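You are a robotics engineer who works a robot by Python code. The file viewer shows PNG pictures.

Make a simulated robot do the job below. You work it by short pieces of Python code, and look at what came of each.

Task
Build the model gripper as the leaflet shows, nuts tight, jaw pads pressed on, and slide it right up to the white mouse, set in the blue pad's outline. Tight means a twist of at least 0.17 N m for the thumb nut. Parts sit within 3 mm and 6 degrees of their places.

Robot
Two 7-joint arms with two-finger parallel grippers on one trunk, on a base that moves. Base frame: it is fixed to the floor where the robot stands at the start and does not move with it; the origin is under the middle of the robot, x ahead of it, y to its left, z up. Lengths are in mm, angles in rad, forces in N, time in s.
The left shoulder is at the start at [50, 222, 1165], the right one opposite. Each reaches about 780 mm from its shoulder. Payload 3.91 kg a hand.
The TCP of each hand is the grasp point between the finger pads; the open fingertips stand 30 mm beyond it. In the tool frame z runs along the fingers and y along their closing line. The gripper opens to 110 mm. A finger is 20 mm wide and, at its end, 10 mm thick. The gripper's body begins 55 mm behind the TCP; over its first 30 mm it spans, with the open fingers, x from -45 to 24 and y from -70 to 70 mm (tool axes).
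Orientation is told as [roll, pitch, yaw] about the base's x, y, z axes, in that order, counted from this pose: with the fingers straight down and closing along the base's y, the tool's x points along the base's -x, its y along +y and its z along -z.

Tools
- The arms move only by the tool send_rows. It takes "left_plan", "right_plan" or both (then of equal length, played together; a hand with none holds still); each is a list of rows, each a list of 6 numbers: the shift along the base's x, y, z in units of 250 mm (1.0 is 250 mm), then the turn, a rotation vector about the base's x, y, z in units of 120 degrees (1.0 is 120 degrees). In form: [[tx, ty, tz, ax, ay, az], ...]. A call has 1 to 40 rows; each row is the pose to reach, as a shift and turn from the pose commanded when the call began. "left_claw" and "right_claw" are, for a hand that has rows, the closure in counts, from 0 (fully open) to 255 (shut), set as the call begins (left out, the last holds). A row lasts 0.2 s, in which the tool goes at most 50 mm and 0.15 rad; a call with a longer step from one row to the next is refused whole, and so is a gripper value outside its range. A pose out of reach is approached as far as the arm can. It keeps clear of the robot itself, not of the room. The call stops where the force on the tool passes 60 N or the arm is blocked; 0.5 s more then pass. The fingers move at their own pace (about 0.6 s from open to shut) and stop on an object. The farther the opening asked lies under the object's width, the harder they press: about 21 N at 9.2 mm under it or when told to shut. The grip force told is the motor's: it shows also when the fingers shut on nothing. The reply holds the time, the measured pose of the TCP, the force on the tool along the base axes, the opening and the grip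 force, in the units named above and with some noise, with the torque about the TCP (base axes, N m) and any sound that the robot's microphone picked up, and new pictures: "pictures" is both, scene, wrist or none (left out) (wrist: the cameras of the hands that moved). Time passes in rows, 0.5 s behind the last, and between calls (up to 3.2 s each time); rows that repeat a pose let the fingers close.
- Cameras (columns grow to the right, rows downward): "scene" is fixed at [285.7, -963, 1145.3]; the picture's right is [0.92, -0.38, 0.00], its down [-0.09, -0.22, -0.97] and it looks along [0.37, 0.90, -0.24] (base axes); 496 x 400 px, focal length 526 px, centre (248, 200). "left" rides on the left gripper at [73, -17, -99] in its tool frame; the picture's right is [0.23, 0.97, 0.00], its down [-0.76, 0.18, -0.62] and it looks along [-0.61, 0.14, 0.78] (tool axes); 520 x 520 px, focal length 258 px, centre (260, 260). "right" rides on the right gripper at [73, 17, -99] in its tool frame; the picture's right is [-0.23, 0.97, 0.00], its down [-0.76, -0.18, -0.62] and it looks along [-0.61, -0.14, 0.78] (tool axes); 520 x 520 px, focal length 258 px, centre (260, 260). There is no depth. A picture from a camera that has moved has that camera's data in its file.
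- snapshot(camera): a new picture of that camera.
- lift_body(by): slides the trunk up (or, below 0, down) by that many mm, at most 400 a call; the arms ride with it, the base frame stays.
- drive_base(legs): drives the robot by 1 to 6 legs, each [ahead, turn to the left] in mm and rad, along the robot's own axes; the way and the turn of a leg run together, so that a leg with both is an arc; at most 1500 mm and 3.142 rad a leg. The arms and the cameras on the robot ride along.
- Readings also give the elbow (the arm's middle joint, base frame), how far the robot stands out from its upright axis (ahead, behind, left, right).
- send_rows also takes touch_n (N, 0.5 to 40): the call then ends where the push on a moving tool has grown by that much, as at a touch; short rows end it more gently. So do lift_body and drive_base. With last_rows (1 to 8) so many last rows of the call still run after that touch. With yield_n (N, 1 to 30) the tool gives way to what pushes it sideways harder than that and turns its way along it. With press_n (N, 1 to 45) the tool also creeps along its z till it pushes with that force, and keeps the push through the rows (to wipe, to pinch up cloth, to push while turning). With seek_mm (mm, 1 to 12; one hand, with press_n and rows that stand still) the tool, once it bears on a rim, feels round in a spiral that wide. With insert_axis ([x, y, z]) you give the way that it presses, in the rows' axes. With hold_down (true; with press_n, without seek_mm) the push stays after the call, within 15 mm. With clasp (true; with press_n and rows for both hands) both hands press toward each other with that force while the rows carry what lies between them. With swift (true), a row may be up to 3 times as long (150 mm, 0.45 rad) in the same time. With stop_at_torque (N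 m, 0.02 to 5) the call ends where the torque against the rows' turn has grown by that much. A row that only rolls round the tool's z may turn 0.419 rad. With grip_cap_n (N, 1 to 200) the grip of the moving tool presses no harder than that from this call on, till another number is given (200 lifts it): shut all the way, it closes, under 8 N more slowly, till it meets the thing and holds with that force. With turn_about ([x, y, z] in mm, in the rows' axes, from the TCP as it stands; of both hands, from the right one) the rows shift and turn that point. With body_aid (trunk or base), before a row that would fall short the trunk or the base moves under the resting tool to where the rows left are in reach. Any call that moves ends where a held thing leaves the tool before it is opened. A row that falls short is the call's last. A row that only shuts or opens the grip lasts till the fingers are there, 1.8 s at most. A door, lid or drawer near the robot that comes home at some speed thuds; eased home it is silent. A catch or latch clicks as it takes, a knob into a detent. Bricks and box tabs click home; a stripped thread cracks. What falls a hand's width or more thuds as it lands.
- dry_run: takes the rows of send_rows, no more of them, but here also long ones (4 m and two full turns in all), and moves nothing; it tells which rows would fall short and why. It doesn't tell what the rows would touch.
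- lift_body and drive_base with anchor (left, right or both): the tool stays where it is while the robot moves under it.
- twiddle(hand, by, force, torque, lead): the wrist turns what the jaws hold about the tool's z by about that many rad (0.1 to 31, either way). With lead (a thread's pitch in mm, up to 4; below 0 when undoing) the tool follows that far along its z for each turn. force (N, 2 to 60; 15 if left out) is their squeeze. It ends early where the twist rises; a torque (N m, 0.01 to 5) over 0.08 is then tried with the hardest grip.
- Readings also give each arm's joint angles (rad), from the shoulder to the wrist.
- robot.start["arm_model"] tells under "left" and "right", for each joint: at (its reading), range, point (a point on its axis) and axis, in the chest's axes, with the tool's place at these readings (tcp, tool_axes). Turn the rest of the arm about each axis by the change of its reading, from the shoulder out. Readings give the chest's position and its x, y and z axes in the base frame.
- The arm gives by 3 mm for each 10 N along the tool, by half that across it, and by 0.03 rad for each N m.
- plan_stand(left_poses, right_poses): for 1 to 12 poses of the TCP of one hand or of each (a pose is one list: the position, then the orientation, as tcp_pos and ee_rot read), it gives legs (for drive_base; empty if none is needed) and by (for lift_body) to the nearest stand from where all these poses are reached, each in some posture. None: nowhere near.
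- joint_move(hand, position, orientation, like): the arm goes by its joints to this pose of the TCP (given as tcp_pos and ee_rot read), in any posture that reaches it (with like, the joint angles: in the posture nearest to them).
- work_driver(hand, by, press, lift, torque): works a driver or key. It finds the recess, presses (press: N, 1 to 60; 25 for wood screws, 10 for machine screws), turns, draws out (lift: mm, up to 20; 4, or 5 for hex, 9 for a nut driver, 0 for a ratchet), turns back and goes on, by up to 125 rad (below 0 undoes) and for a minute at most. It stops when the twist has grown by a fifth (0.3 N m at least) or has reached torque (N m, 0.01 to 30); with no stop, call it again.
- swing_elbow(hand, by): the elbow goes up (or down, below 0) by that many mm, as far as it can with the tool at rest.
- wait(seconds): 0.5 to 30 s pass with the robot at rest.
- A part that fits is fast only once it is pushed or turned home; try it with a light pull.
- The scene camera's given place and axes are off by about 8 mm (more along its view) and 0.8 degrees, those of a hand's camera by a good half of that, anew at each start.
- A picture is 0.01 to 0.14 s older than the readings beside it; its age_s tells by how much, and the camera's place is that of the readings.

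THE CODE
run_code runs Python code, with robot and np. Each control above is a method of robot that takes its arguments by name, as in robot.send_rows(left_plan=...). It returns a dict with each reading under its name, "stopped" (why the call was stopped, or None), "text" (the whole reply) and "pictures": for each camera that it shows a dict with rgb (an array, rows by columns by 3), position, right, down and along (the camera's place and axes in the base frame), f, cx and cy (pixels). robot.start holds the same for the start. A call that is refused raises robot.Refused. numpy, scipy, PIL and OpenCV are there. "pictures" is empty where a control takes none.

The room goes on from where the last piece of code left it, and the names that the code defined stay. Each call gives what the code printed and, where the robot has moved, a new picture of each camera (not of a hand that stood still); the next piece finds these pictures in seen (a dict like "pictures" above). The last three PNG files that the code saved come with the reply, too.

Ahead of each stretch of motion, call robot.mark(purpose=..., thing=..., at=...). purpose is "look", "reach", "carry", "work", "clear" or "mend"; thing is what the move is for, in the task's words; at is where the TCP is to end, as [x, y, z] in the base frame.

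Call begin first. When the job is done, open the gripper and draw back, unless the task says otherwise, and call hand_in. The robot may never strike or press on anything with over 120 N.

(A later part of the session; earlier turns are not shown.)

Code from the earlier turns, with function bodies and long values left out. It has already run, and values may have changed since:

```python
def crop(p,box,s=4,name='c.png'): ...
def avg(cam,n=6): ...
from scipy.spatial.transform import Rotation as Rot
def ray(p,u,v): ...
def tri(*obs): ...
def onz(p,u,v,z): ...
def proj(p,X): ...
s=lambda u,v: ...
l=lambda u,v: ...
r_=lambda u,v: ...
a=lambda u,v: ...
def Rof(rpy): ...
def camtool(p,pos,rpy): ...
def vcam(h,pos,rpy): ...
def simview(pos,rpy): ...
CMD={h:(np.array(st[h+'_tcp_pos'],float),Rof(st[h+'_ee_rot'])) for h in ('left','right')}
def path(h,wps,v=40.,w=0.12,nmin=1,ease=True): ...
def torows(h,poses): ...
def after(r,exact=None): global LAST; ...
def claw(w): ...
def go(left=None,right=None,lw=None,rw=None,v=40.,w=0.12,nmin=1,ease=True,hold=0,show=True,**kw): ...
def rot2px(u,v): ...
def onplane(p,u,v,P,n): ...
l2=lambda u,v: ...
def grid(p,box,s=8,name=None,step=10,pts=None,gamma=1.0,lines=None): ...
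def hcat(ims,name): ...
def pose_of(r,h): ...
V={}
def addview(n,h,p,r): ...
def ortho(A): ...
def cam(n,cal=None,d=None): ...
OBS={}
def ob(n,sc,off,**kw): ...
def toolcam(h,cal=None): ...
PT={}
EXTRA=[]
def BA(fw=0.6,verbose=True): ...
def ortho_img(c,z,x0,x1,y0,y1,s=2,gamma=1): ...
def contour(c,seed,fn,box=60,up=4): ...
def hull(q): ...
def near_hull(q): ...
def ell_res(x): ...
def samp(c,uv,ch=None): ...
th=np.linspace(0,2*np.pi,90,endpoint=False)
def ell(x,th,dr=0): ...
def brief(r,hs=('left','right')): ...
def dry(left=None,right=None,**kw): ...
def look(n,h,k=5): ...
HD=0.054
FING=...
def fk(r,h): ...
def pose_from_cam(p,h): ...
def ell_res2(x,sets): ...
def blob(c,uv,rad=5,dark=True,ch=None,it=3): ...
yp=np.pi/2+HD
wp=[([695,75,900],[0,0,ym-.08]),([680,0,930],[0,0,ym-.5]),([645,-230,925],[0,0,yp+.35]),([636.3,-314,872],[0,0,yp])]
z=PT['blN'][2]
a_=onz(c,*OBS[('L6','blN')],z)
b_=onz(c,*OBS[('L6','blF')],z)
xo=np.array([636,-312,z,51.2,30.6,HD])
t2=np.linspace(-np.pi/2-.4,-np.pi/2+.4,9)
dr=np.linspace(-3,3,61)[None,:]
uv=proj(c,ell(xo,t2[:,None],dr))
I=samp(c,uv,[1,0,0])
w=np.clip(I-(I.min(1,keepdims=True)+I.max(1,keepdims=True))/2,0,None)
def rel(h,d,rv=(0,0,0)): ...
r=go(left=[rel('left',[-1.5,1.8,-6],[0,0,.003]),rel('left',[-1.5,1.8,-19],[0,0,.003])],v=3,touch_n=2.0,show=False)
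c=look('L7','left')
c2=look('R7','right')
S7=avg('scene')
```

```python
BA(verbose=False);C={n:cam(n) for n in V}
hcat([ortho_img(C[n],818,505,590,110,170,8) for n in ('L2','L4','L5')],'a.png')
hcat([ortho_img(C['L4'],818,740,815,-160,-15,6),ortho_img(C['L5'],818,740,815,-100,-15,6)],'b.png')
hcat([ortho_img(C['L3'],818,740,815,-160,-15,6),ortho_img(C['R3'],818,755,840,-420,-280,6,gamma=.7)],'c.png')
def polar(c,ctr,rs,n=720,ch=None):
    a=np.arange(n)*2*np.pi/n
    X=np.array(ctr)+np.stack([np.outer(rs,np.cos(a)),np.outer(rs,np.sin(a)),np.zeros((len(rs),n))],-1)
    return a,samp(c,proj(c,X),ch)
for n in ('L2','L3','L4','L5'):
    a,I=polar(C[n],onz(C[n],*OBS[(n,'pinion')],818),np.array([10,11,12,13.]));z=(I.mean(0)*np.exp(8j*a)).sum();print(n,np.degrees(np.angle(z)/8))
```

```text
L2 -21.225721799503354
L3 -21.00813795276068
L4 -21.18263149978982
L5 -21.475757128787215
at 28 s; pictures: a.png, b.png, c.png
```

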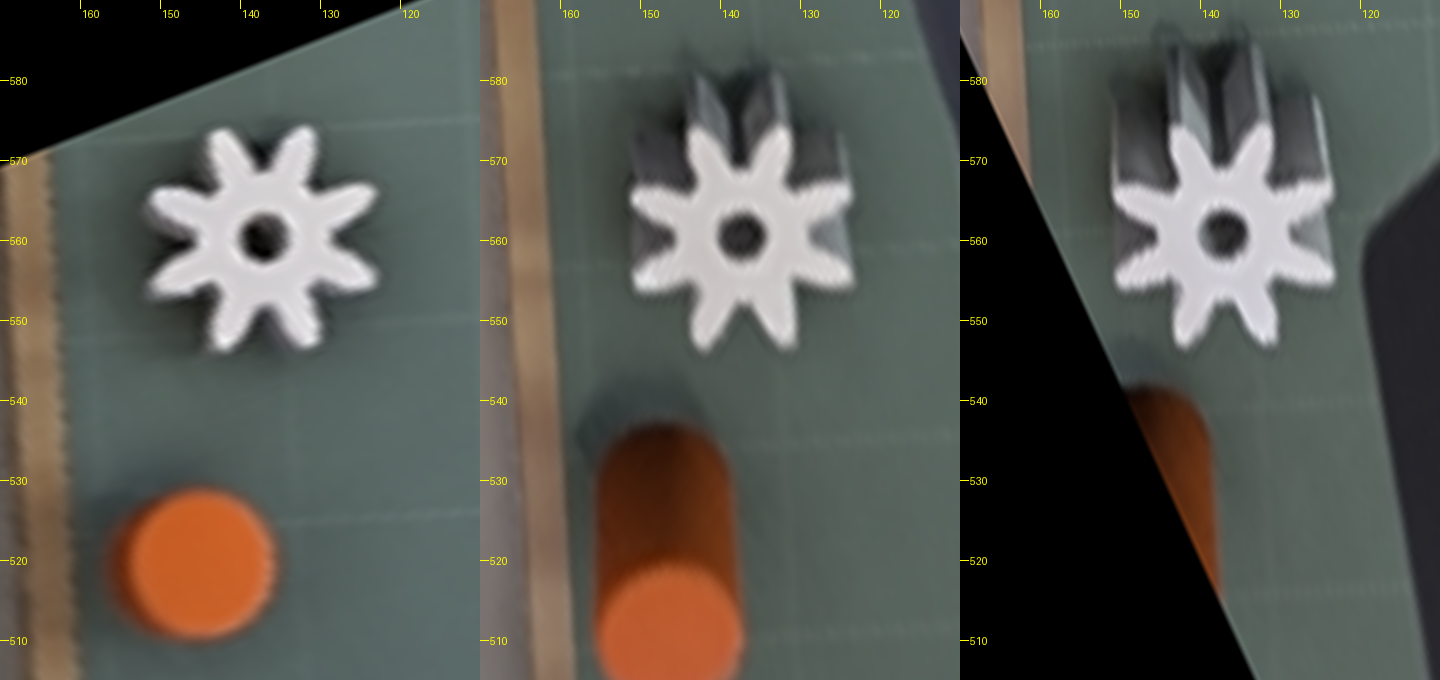

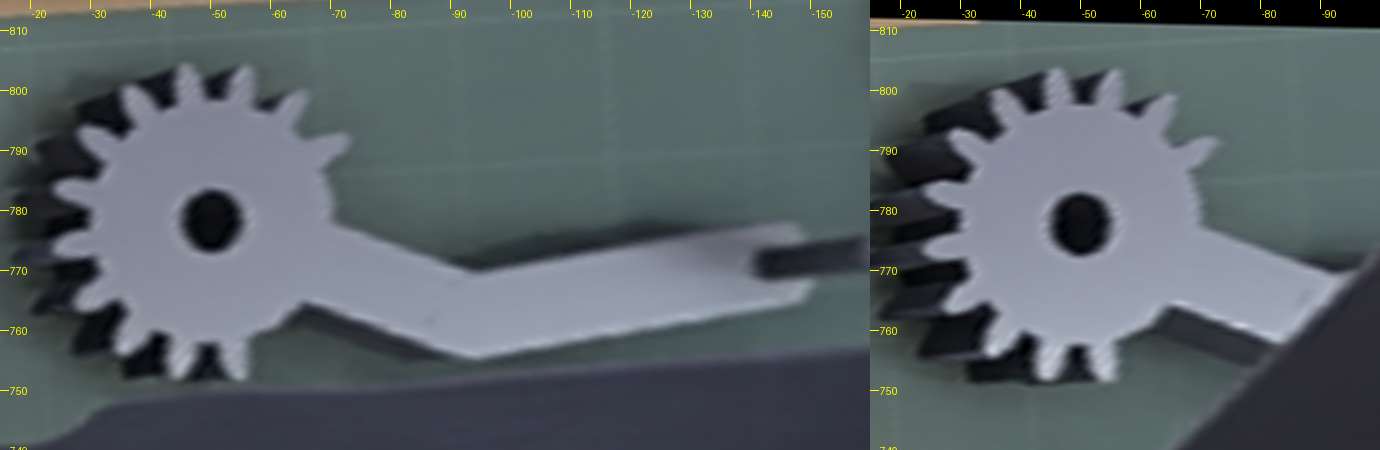

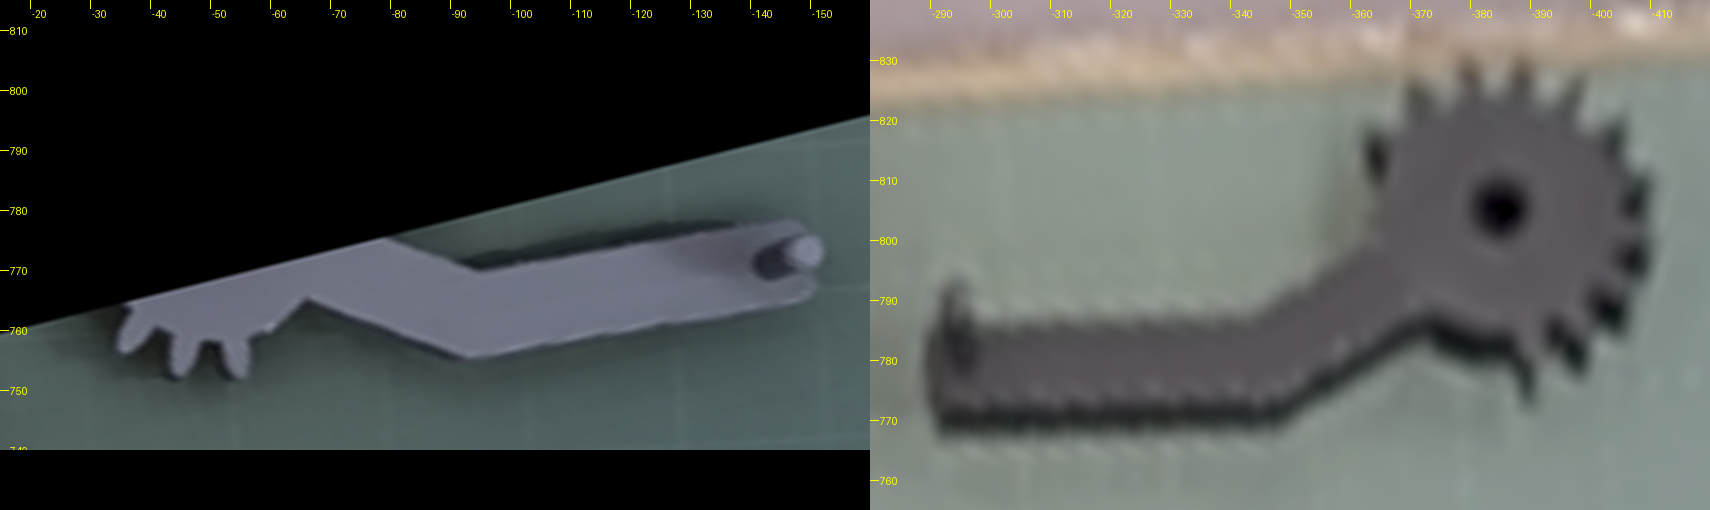

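```python
robot.mark(purpose='clear',thing='white mouse',at=[599,32,950])
r=go(left=[rel('left',[0,0,1])],lw=76,show=False);brief(r,['left'])
r=go(left=[([635,-312,905],[0,0,yp]),([628,-250,940],[0,0,yp]),([599,32,950],[0,0,1.72])],show=False);brief(r,['left'])
look('R8','right');look('L8','left');S8=avg('scene')
robot.mark(purpose='reach',thing='grey jaw',at=[567,-285,1104])
r=robot.drive_base(legs=[[17,0.27]]);after(r,{'left':None,'right':None});print(r['text'])
c=look('R9','right');look('L9','left')
hcat([grid(cam('R8'),(280,160,380,250),7,step=20),grid(S8,(240,240,350,320),8)],'a.png');grid(c,(100,60,520,330),4,'b.png',step=20)
```

```text
left [ 634.5 -311.8  857. ] [0.001, 0.0, 1.623] err [-0.9  1.2  0.8] [-0.  2.  0.] F [0.0, 0.2, -0.1] T [0.0, 0.0, -0.02] w 75.5 0.0 j7 -0.323
  t 28.5 left joints allow a turn about the tool's z of: [2.618, -3.316] | chest position: [176.9, -127.2, 1164.8] | stops so far: 1
left [598.3  32.5 949.5] [0.003, 0.004, 1.722] err [-0.7  0.5 -0.5] [-4.  2.  2.] F [-0.1, 0.2, 0.6] T [0.0, 0.01, 0.0] w 75.5 0.1 j7 -0.232
  t 31.4 left joints allow a turn about the tool's z of: [2.793, -3.142] | chest position: [177.0, -127.4, 1164.8] | stops so far: 1
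time_s: 34.0
left_tcp_pos: [592.9, 51.8, 948.9]
left_ee_rot: [0.001, 0.002, 1.768]
left_ft_force: [-0.2, 0.4, 0.6]
left_ft_torque: [-0.03, 0.01, 0.0]
left_width: 75.5
left_finger_force: 0.0
left_joint angles: [1.562, 0.963, -1.651, 2.018, -1.611, 1.491, -0.23]
left_elbow: [454.9, 304.4, 1163.0]
right_tcp_pos: [511.1, -361.2, 1103.3]
right_ee_rot: [0.0, 0.001, -0.086]
right_ft_force: [0.0, -1.1, 0.7]
right_ft_torque: [0.03, -0.01, 0.01]
right_width: 110.0
right_finger_force: 0.1
right_joint angles: [1.522, 0.895, -1.035, 2.105, -1.328, 2.011, -1.885]
right_elbow: [389.0, -591.8, 1166.4]
trunk travel left (down, up): [-407.0, 75.0]
robot x, y, heading: [184.4, -128.5, -0.087]
stands out: [455.0, 293.0, 517.0, 512.0]
chest position: [181.7, -127.9, 1164.7]
chest axes: [[0.9963, -0.0863, 0.0], [0.0863, 0.9963, 0.0], [0.0, 0.0, 1.0]]
stops so far: 2
stopped in leg 1: the robot was blocked (the scanner: something stands in the base's way); the commanded pose is now the measured one
at 34 s; pictures: scene, right, left, a.png, b.png
```

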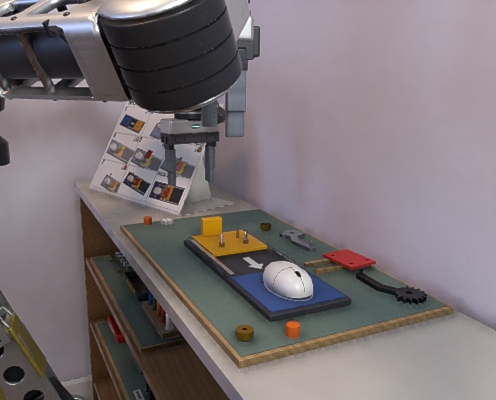

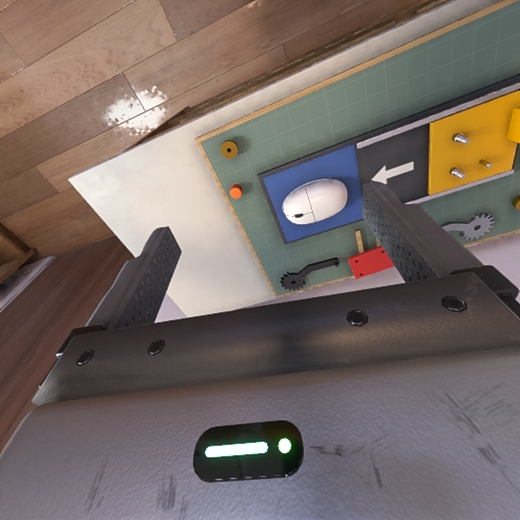

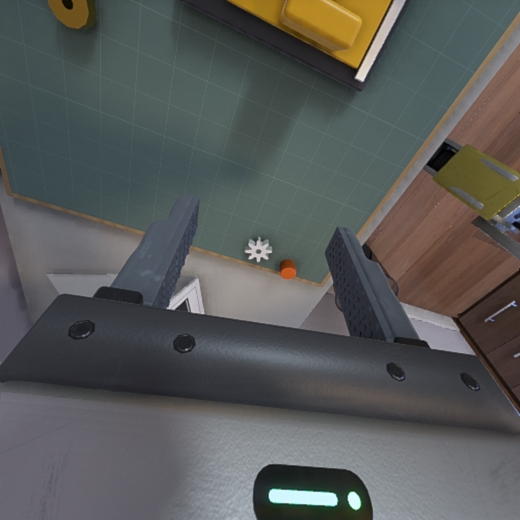

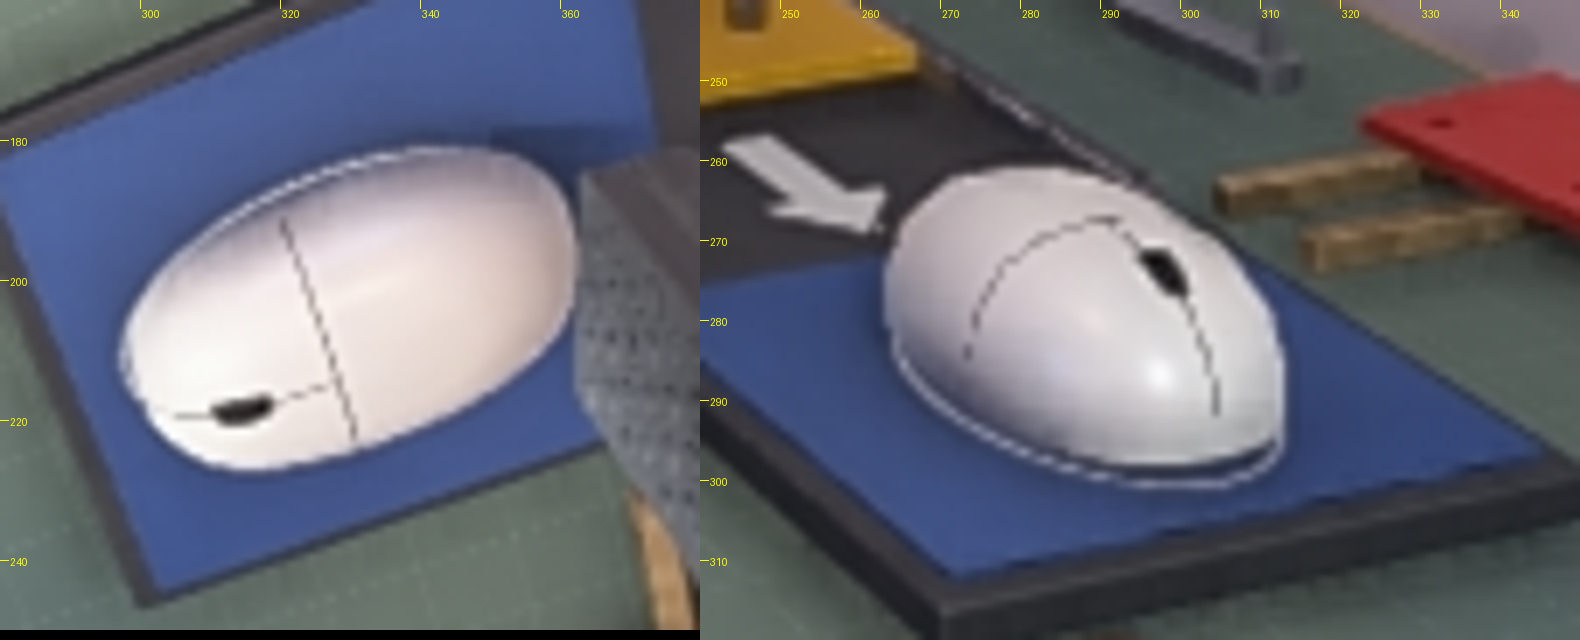

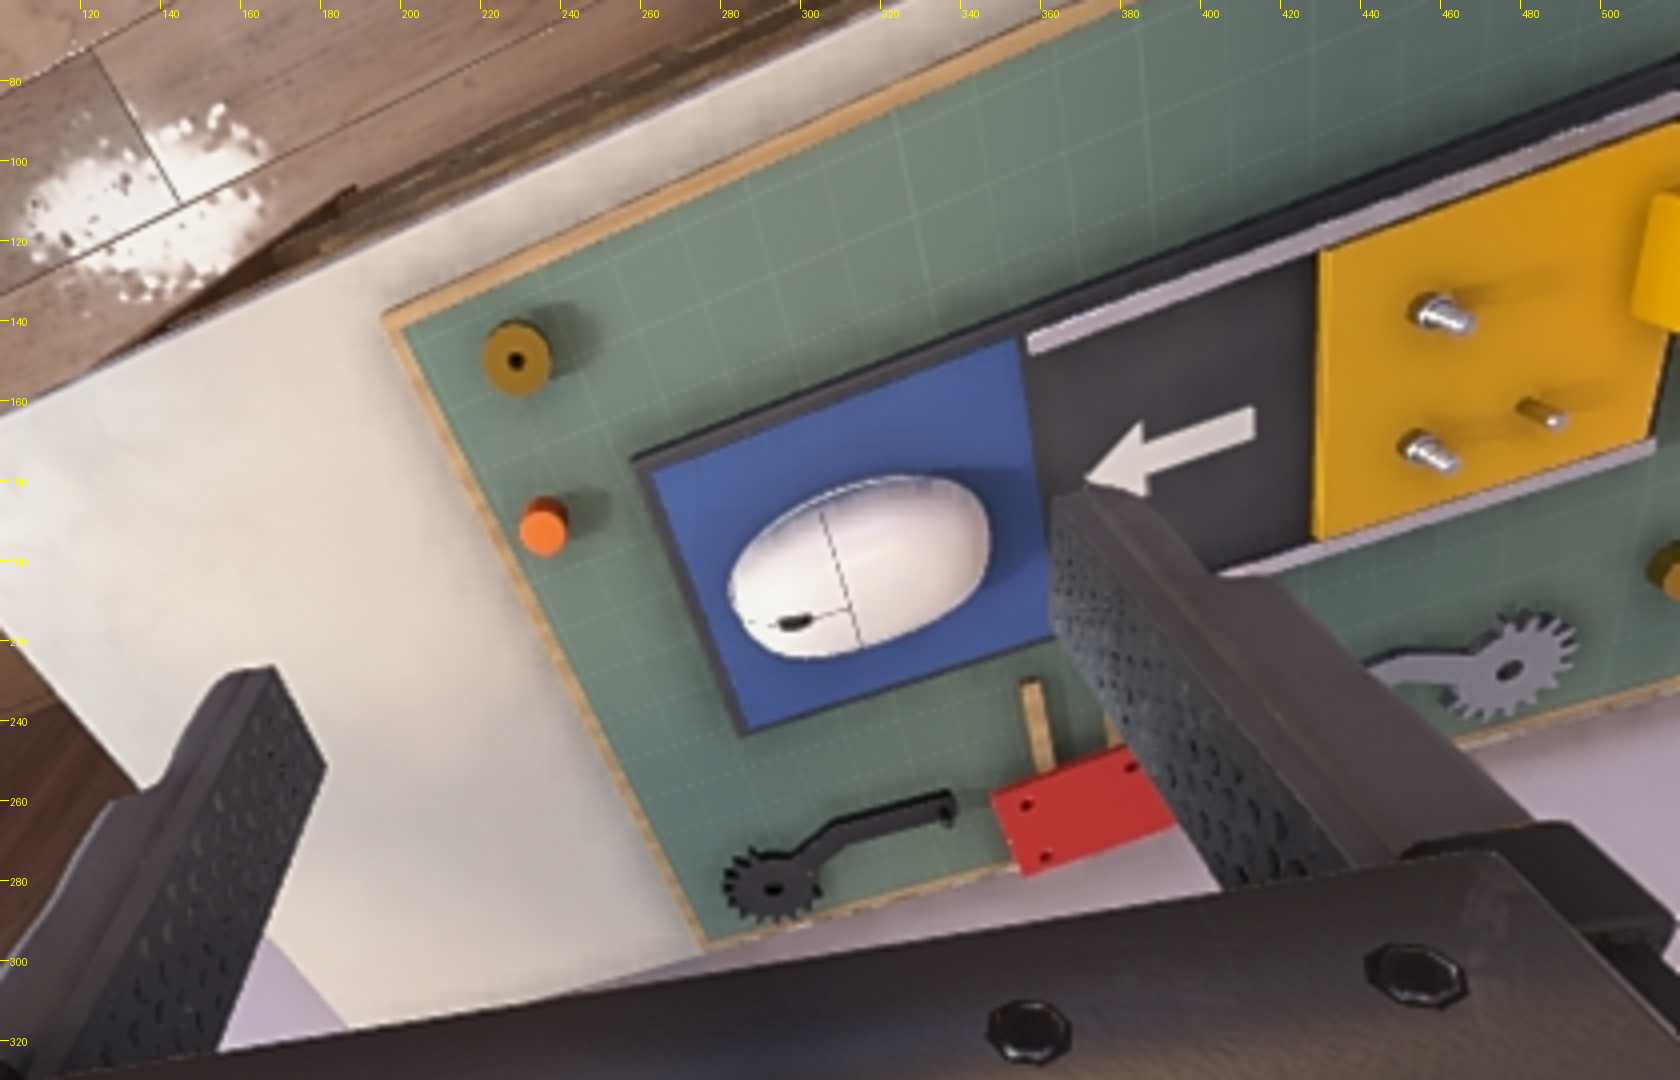

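```python
robot.mark(purpose='reach',thing='grey jaw',at=[556,-279,1103])
r=robot.drive_base(legs=[[0,0.235]]);after(r,{'left':None,'right':None});brief(r);print(r['robot x, y, heading'])
c=look('R10','right');look('L10','left')
yg=-np.pi/2+np.radians(9.5)
dry(right=[([764.5,-106.2,885],[0,0,yg]),([764.5,-106.2,843],[0,0,yg]),([764.5,-106.2,900],[0,0,yg]),([580,-168,900],[0,0,-np.pi/2+HD]),([580,-168,860],[0,0,-np.pi/2+HD])],w=.145)
grid(c,(100,60,520,330),4,'b.png',step=20,pts=proj(c,[PT[k] for k in PT]))
```

```text
left [540.5 142.4 948.3] [0.005, 0.004, 2.003] err [0. 0. 0.] [0. 0. 0.] F [0.0, 0.3, -0.2] T [0.03, 0.02, -0.02] w 75.5 0.0 j7 -0.23
right [ 554.9 -278.1 1102.8] [0.0, 0.001, 0.148] err [0. 0. 0.] [0. 0. 0.] F [0.2, 0.5, -0.1] T [0.0, -0.01, 0.0] w 110.0 0.0 j7 -1.885
  t 35.4 chest position: [181.8, -128.2, 1164.7] | stops so far: 2
[179.5, -126.2, 0.146]
21 every row is in reach
at 35 s; pictures: scene, right, left, b.png
```

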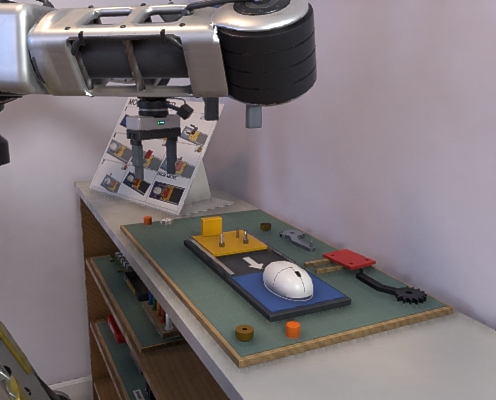

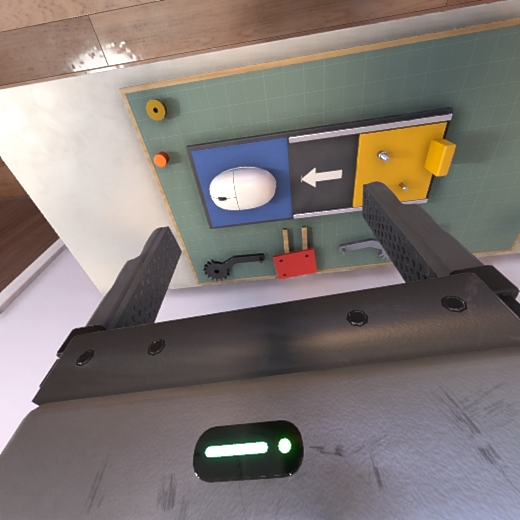

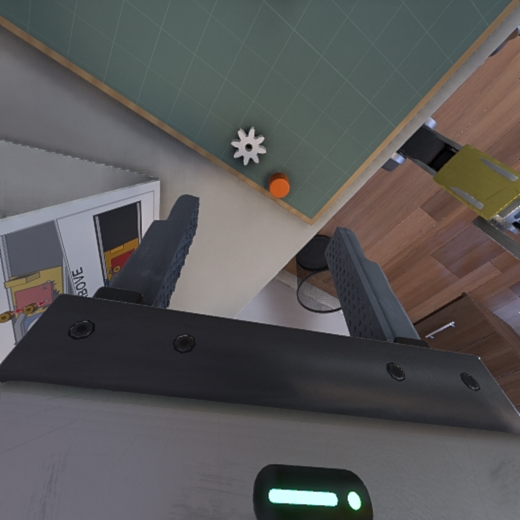

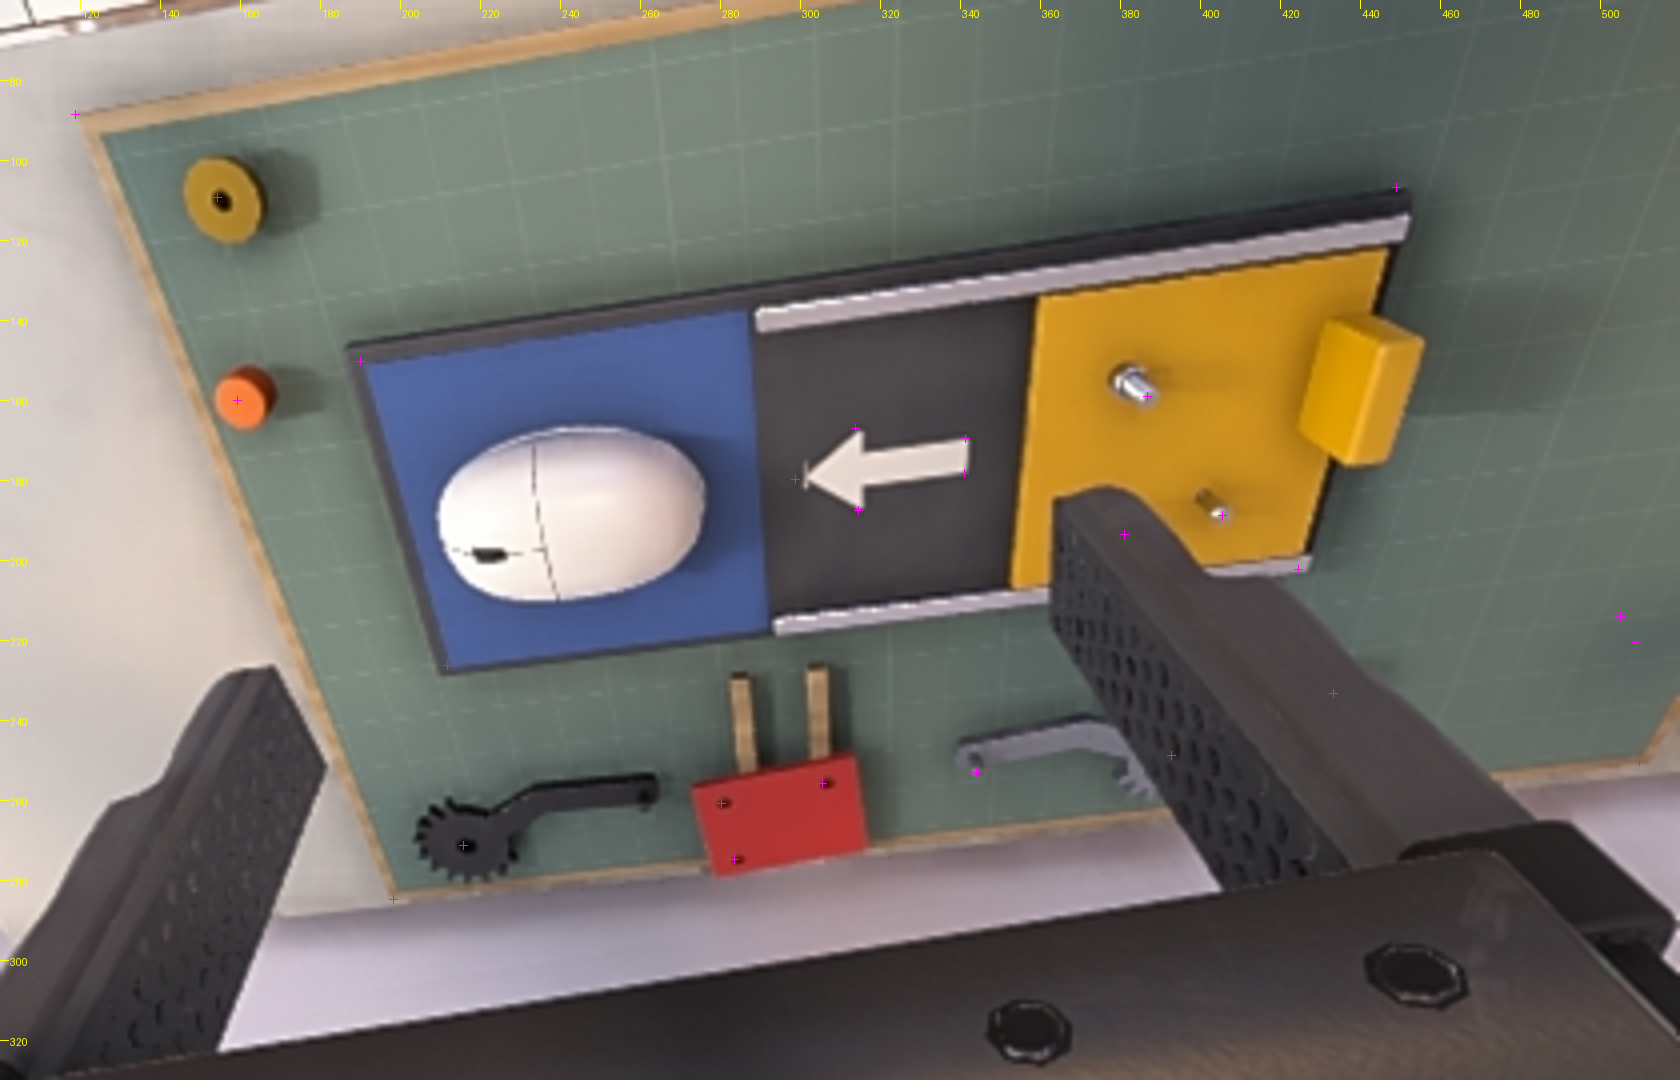

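```python
ob('R10',4,(100,60),nutR=(222,201),padR=(243,402),blN=(365,363),blF=(450,665),ahn=(864,428),ahf=(865,511),atn=(970,437),atf=(969,471),studN=(1148,395),pin=(1222,514),cG=(826,783),cB=(725,803),cP=(738,859),bhub=(464,845),gpin=(978,771))
ob('R9',4,(100,60),nutR=(516,361),padR=(543,534),blN=(651,471),blF=(749,727),ahn=(1143,421),ahf=(1150,498),atn=(1255,405),atf=(1256,437),studN=(1466,324),studF=(1450,463),pin=(1556,420),cG=(1131,767),cB=(1026,805),cP=(1045,856),bhub=(773,889),ghub=(1509,670))
for n in ('L9','L10'):
    c=cam(n);OBS[(n,'pinion')]=tuple(blob(c,proj(c,PT['pinion']),6))
robot.mark(purpose='reach',thing='grey jaw',at=[764,-106,843])
r=go(right=[([672,-168,960],[0,0,-1.15])],rw=36,w=.145,show=False);brief(r,['right'])
c1=look('R11','right')
r=go(right=[([764.5,-106.2,880],[0,0,yg])],v=35,show=False);brief(r,['right'])
c=look('R12','right')
grid(c1,(100,0,500,340),4,'a.png',step=20,pts=proj(c1,[PT[k] for k in PT]));grid(c,(100,0,500,340),4,'b.png',step=20,pts=proj(c,[PT[k] for k in PT]))
```

```text
right [ 672.9 -169.1  959.1] [0.001, -0.006, -1.149] err [ 0.9 -1.1 -0.9] [-5. -3.  1.] F [0.6, 0.4, -0.2] T [-0.02, 0.0, -0.02] w 36.0 0.1 j7 -0.801
  t 37.8 right joints allow a turn about the tool's z of: [3.84, -2.094] | chest position: [181.7, -127.9, 1165.2] | stops so far: 2
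right [ 764.2 -107.5  882.6] [0.001, 0.0, -1.401] err [-0.3 -1.3  2.6] [ 0. -1.  4.] F [-0.7, 0.3, -0.6] T [0.0, 0.04, -0.01] w 36.0 0.0 j7 -0.927
  t 39.3 right joints allow a turn about the tool's z of: [3.84, -2.094] | chest position: [181.7, -128.0, 1165.2] | stops so far: 2
at 39 s; pictures: scene, right, a.png, b.png
```

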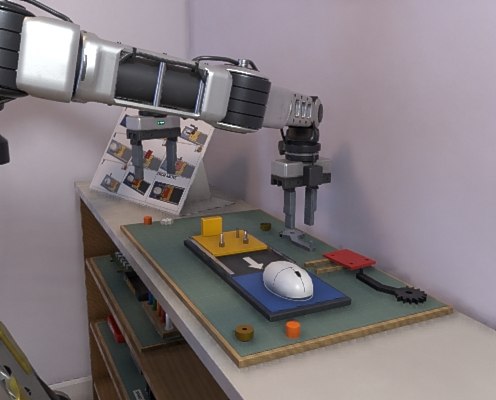

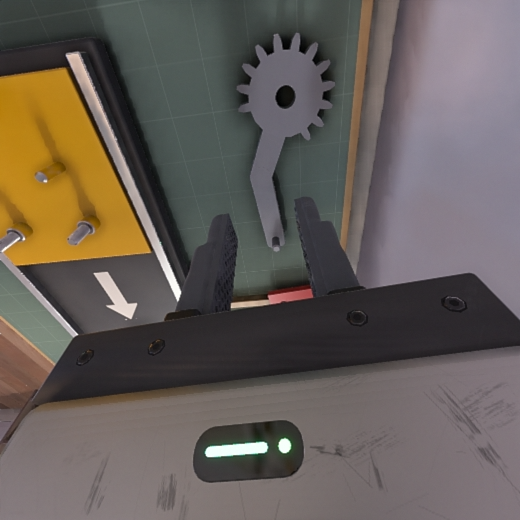

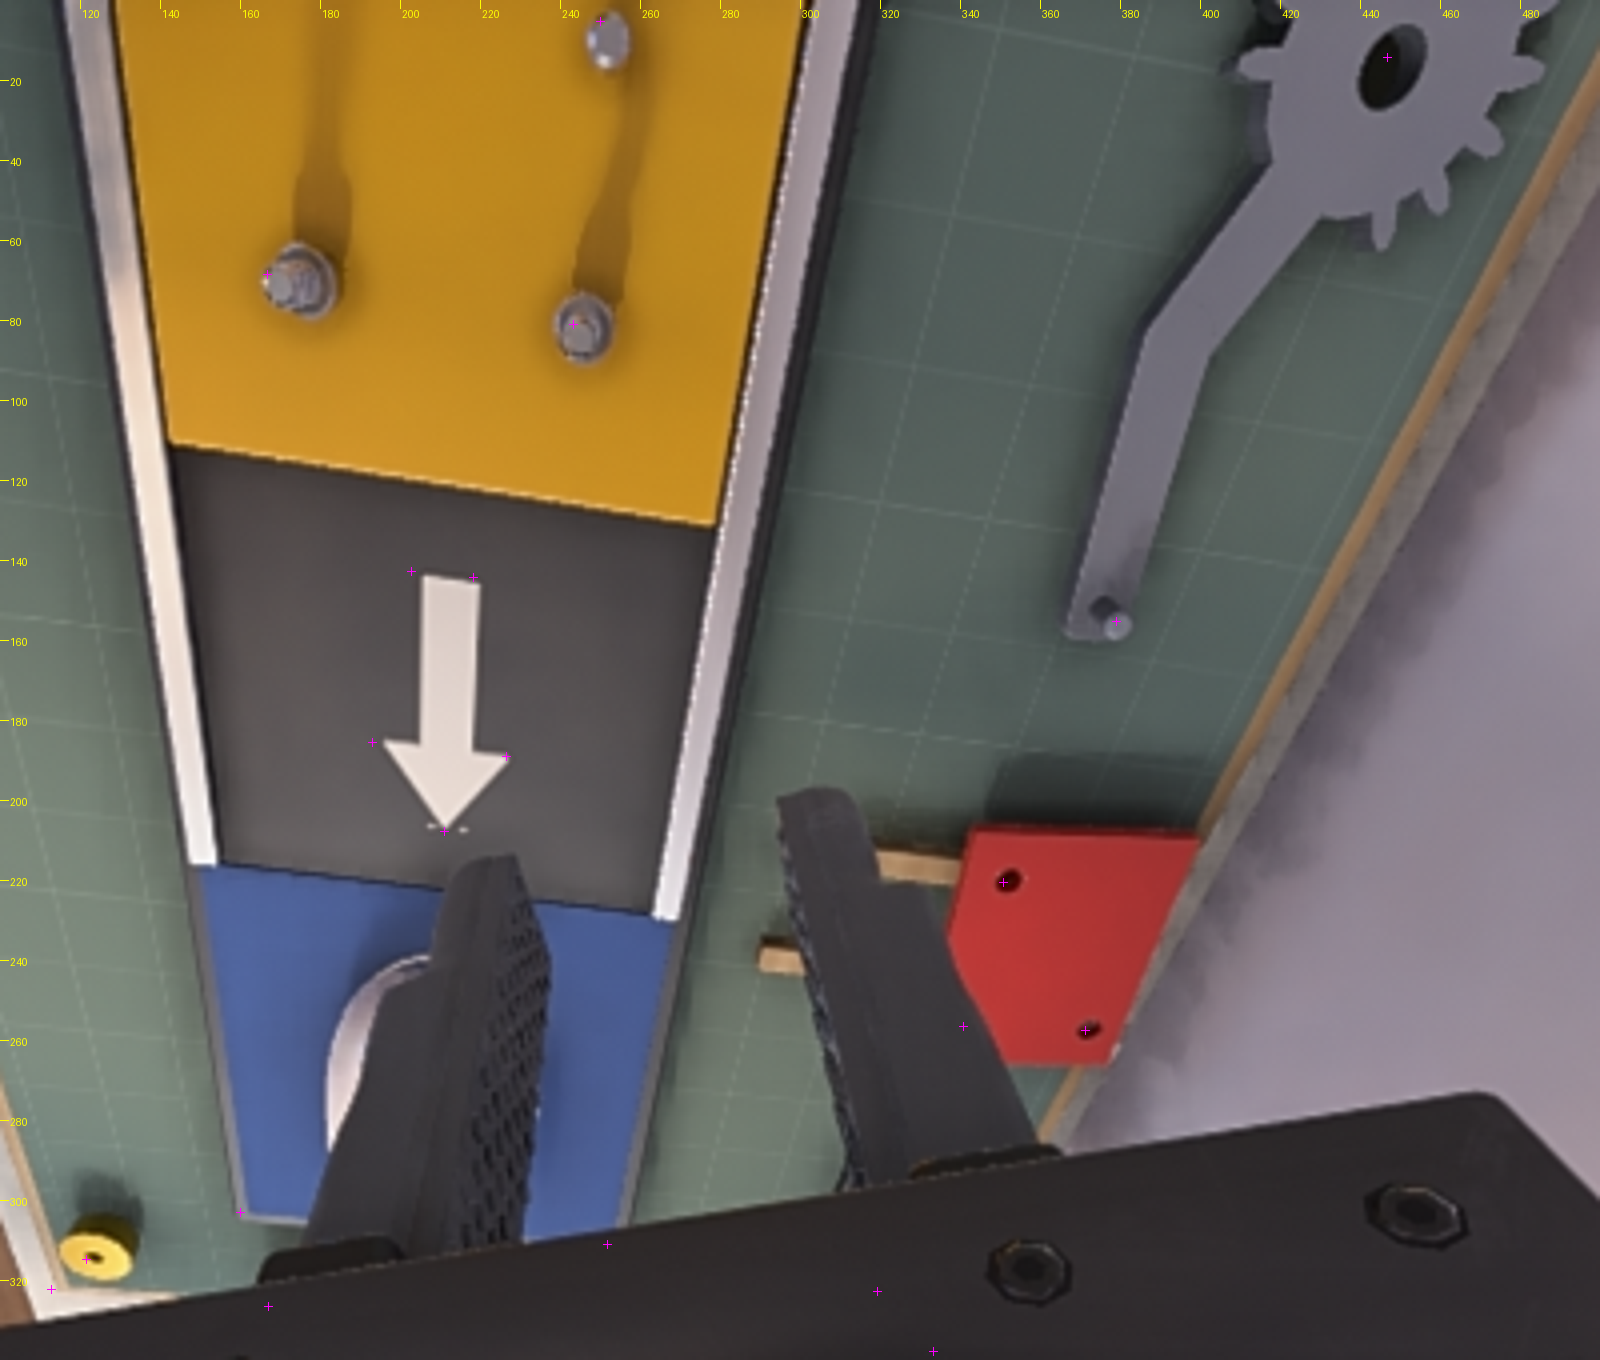

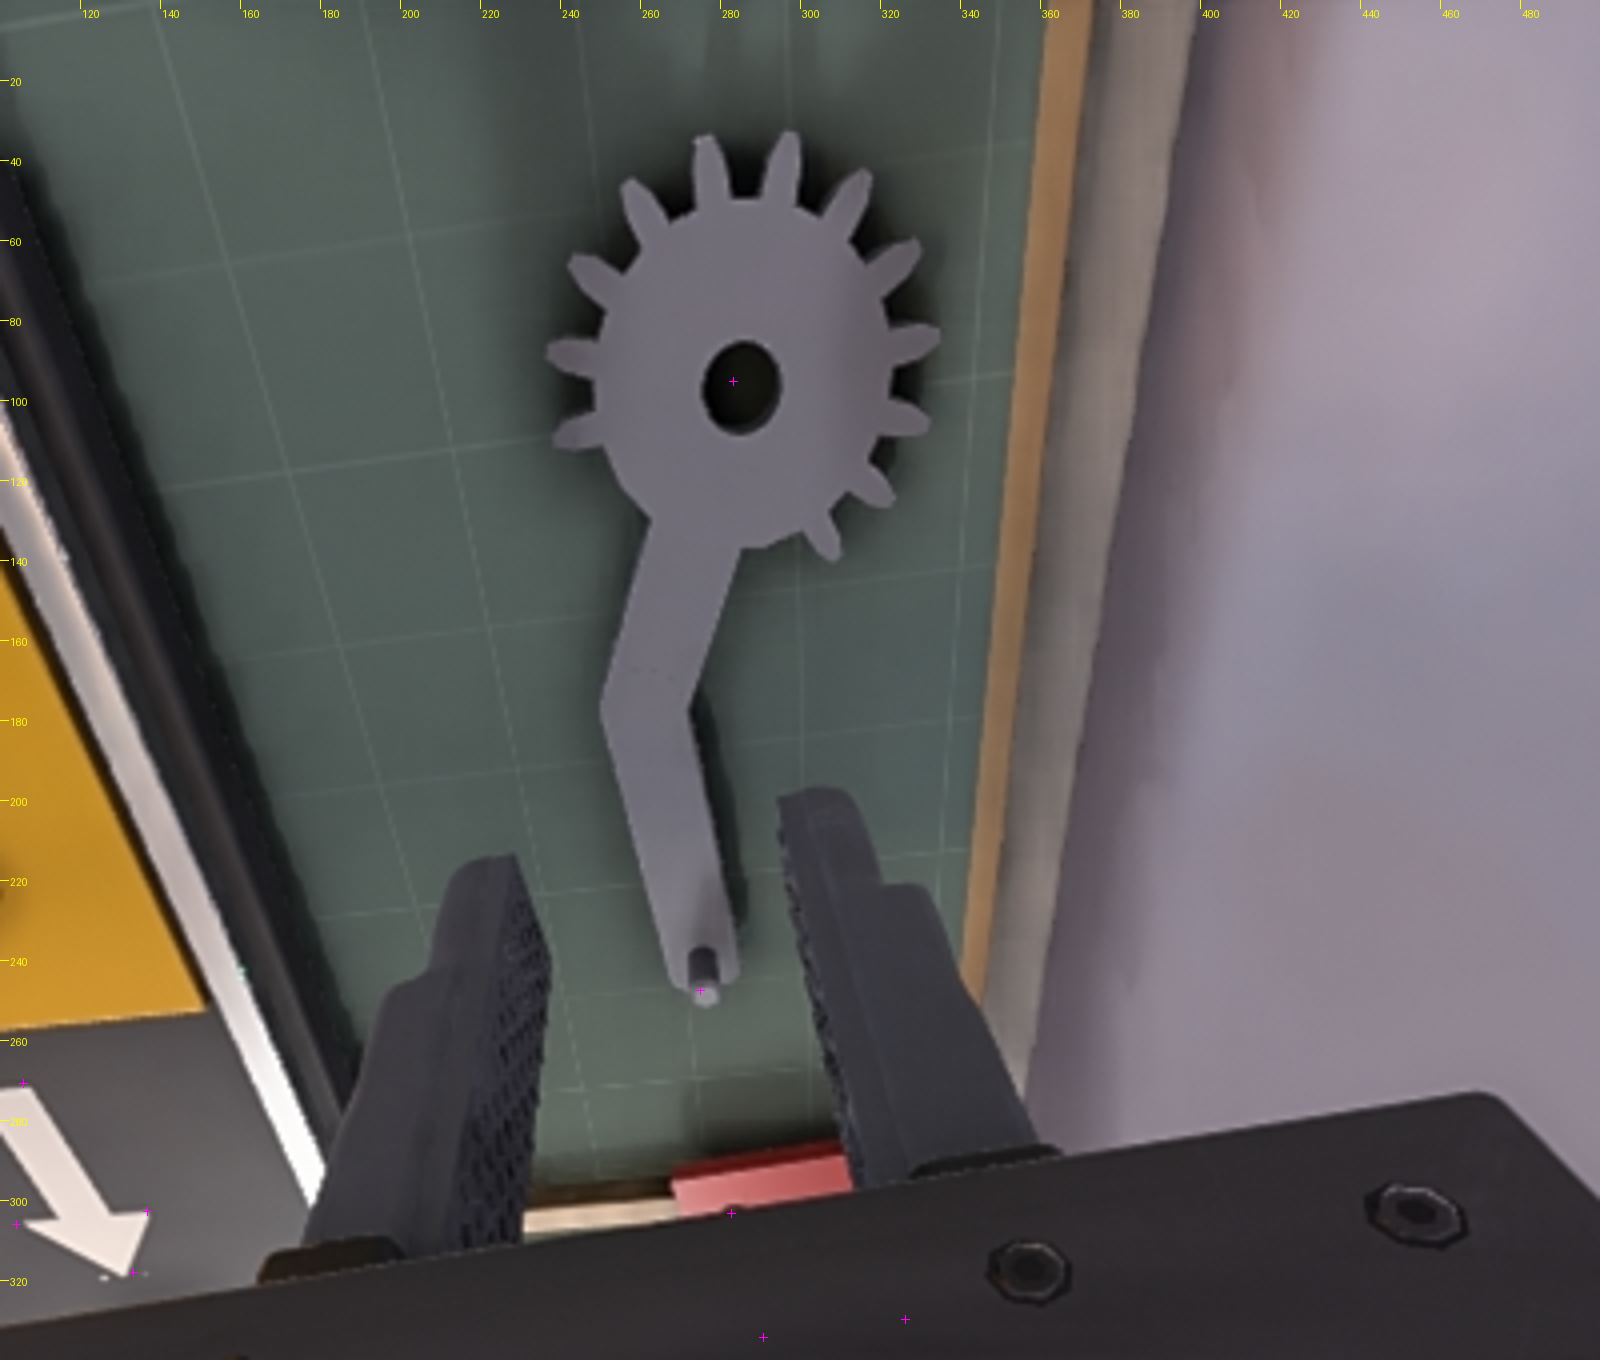

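```python
ob('R11',4,(100,0),nutR=(95,1258),blN=(245,1214),ahn=(381,739),ahf=(513,756),atn=(423,574),atf=(481,584),studN=(279,288),studF=(580,333),pin=(606,41),cG=(1007,881),cP=(1089,1030),ghub=(1393,68),gpin=(1118,625))
ob('R12',4,(100,0),ghub=(742,389),gpin=(706,997),ahn=(20,1223),ahf=(150,1212),atf=(30,1086))
FING+=[('right',(10,-18,30),(100+514/4,853/4)),('right',(-10,-18,30),(100+553/4,963/4)),('right',(10,18,30),(100+776/4,797/4))]
BA();c=cam('R12');c1=cam('R11')
P3=[PT[k] for k in ('studN','studF','pin')];print(np.array(P3),PT['ghub'],PT['gpin'],PT['ahf'])
grid(c,(0,150,170,280),9,'a.png',pts=proj(c,P3))
hcat([grid(c1,(155,50,195,90),14,pts=proj(c1,P3)),grid(c1,(228,62,268,102),14,pts=proj(c1,P3)),grid(c1,(238,0,268,40),14,pts=proj(c1,P3))],'b.png')
grid(cam('S0'),(185,210,300,280),13,'c.png',pts=proj(cam('S0'),P3))
```

```text
rms 0.3174973008091692 big [(('L3', 'ahn'), array([-1.1, -0.2])), (('R3', 'ahn'), array([1.9, 0.1])), (('R3', 'ahf'), array([ 1.1, -0.6])), (('R3', 'pin'), array([-0.9,  0. ])), (('R3', 'blF'), array([ 0.9, -0.5])), (('R3', 'mNR'), array([0.1, 1. ]))]
fing [ 0.1 -0.2  0.3  1.  -0.5 -0.1 -1.4  0.8  0.6 -0.3  1.   1.3 -0.3 -0.4 -0.6  0.4  0.9  0.4 -1.2 -0.4 -1.3  0.7  1.2 -0.3  1.1  0.8 -1.   0.2]
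left [ 0.53 -2.28  4.16  9.38 -0.91  2.54 -0.26] [0.33 0.28 0.35 1.13 1.35 1.06 0.31]
right [ 1.02 -3.71 -1.7  -4.91  3.14 -1.35 -0.02] [0.33 0.28 0.41 1.15 1.36 1.06 0.27]
scene [  3.14 -16.12   0.26  -5.2   -5.36  -1.4   -0.01] [1.57 1.48 1.87 1.31 2.21 1.26 0.5 ]
[[ 600.142 -115.211  853.478]
 [ 648.752 -112.038  853.129]
 [ 646.769  -76.163  847.201]] [778.643 -50.541 817.64 ] [ 771.425 -143.608  829.073] [ 645.373 -201.079  822.952]
at 39 s; pictures: a.png, b.png, c.png
```

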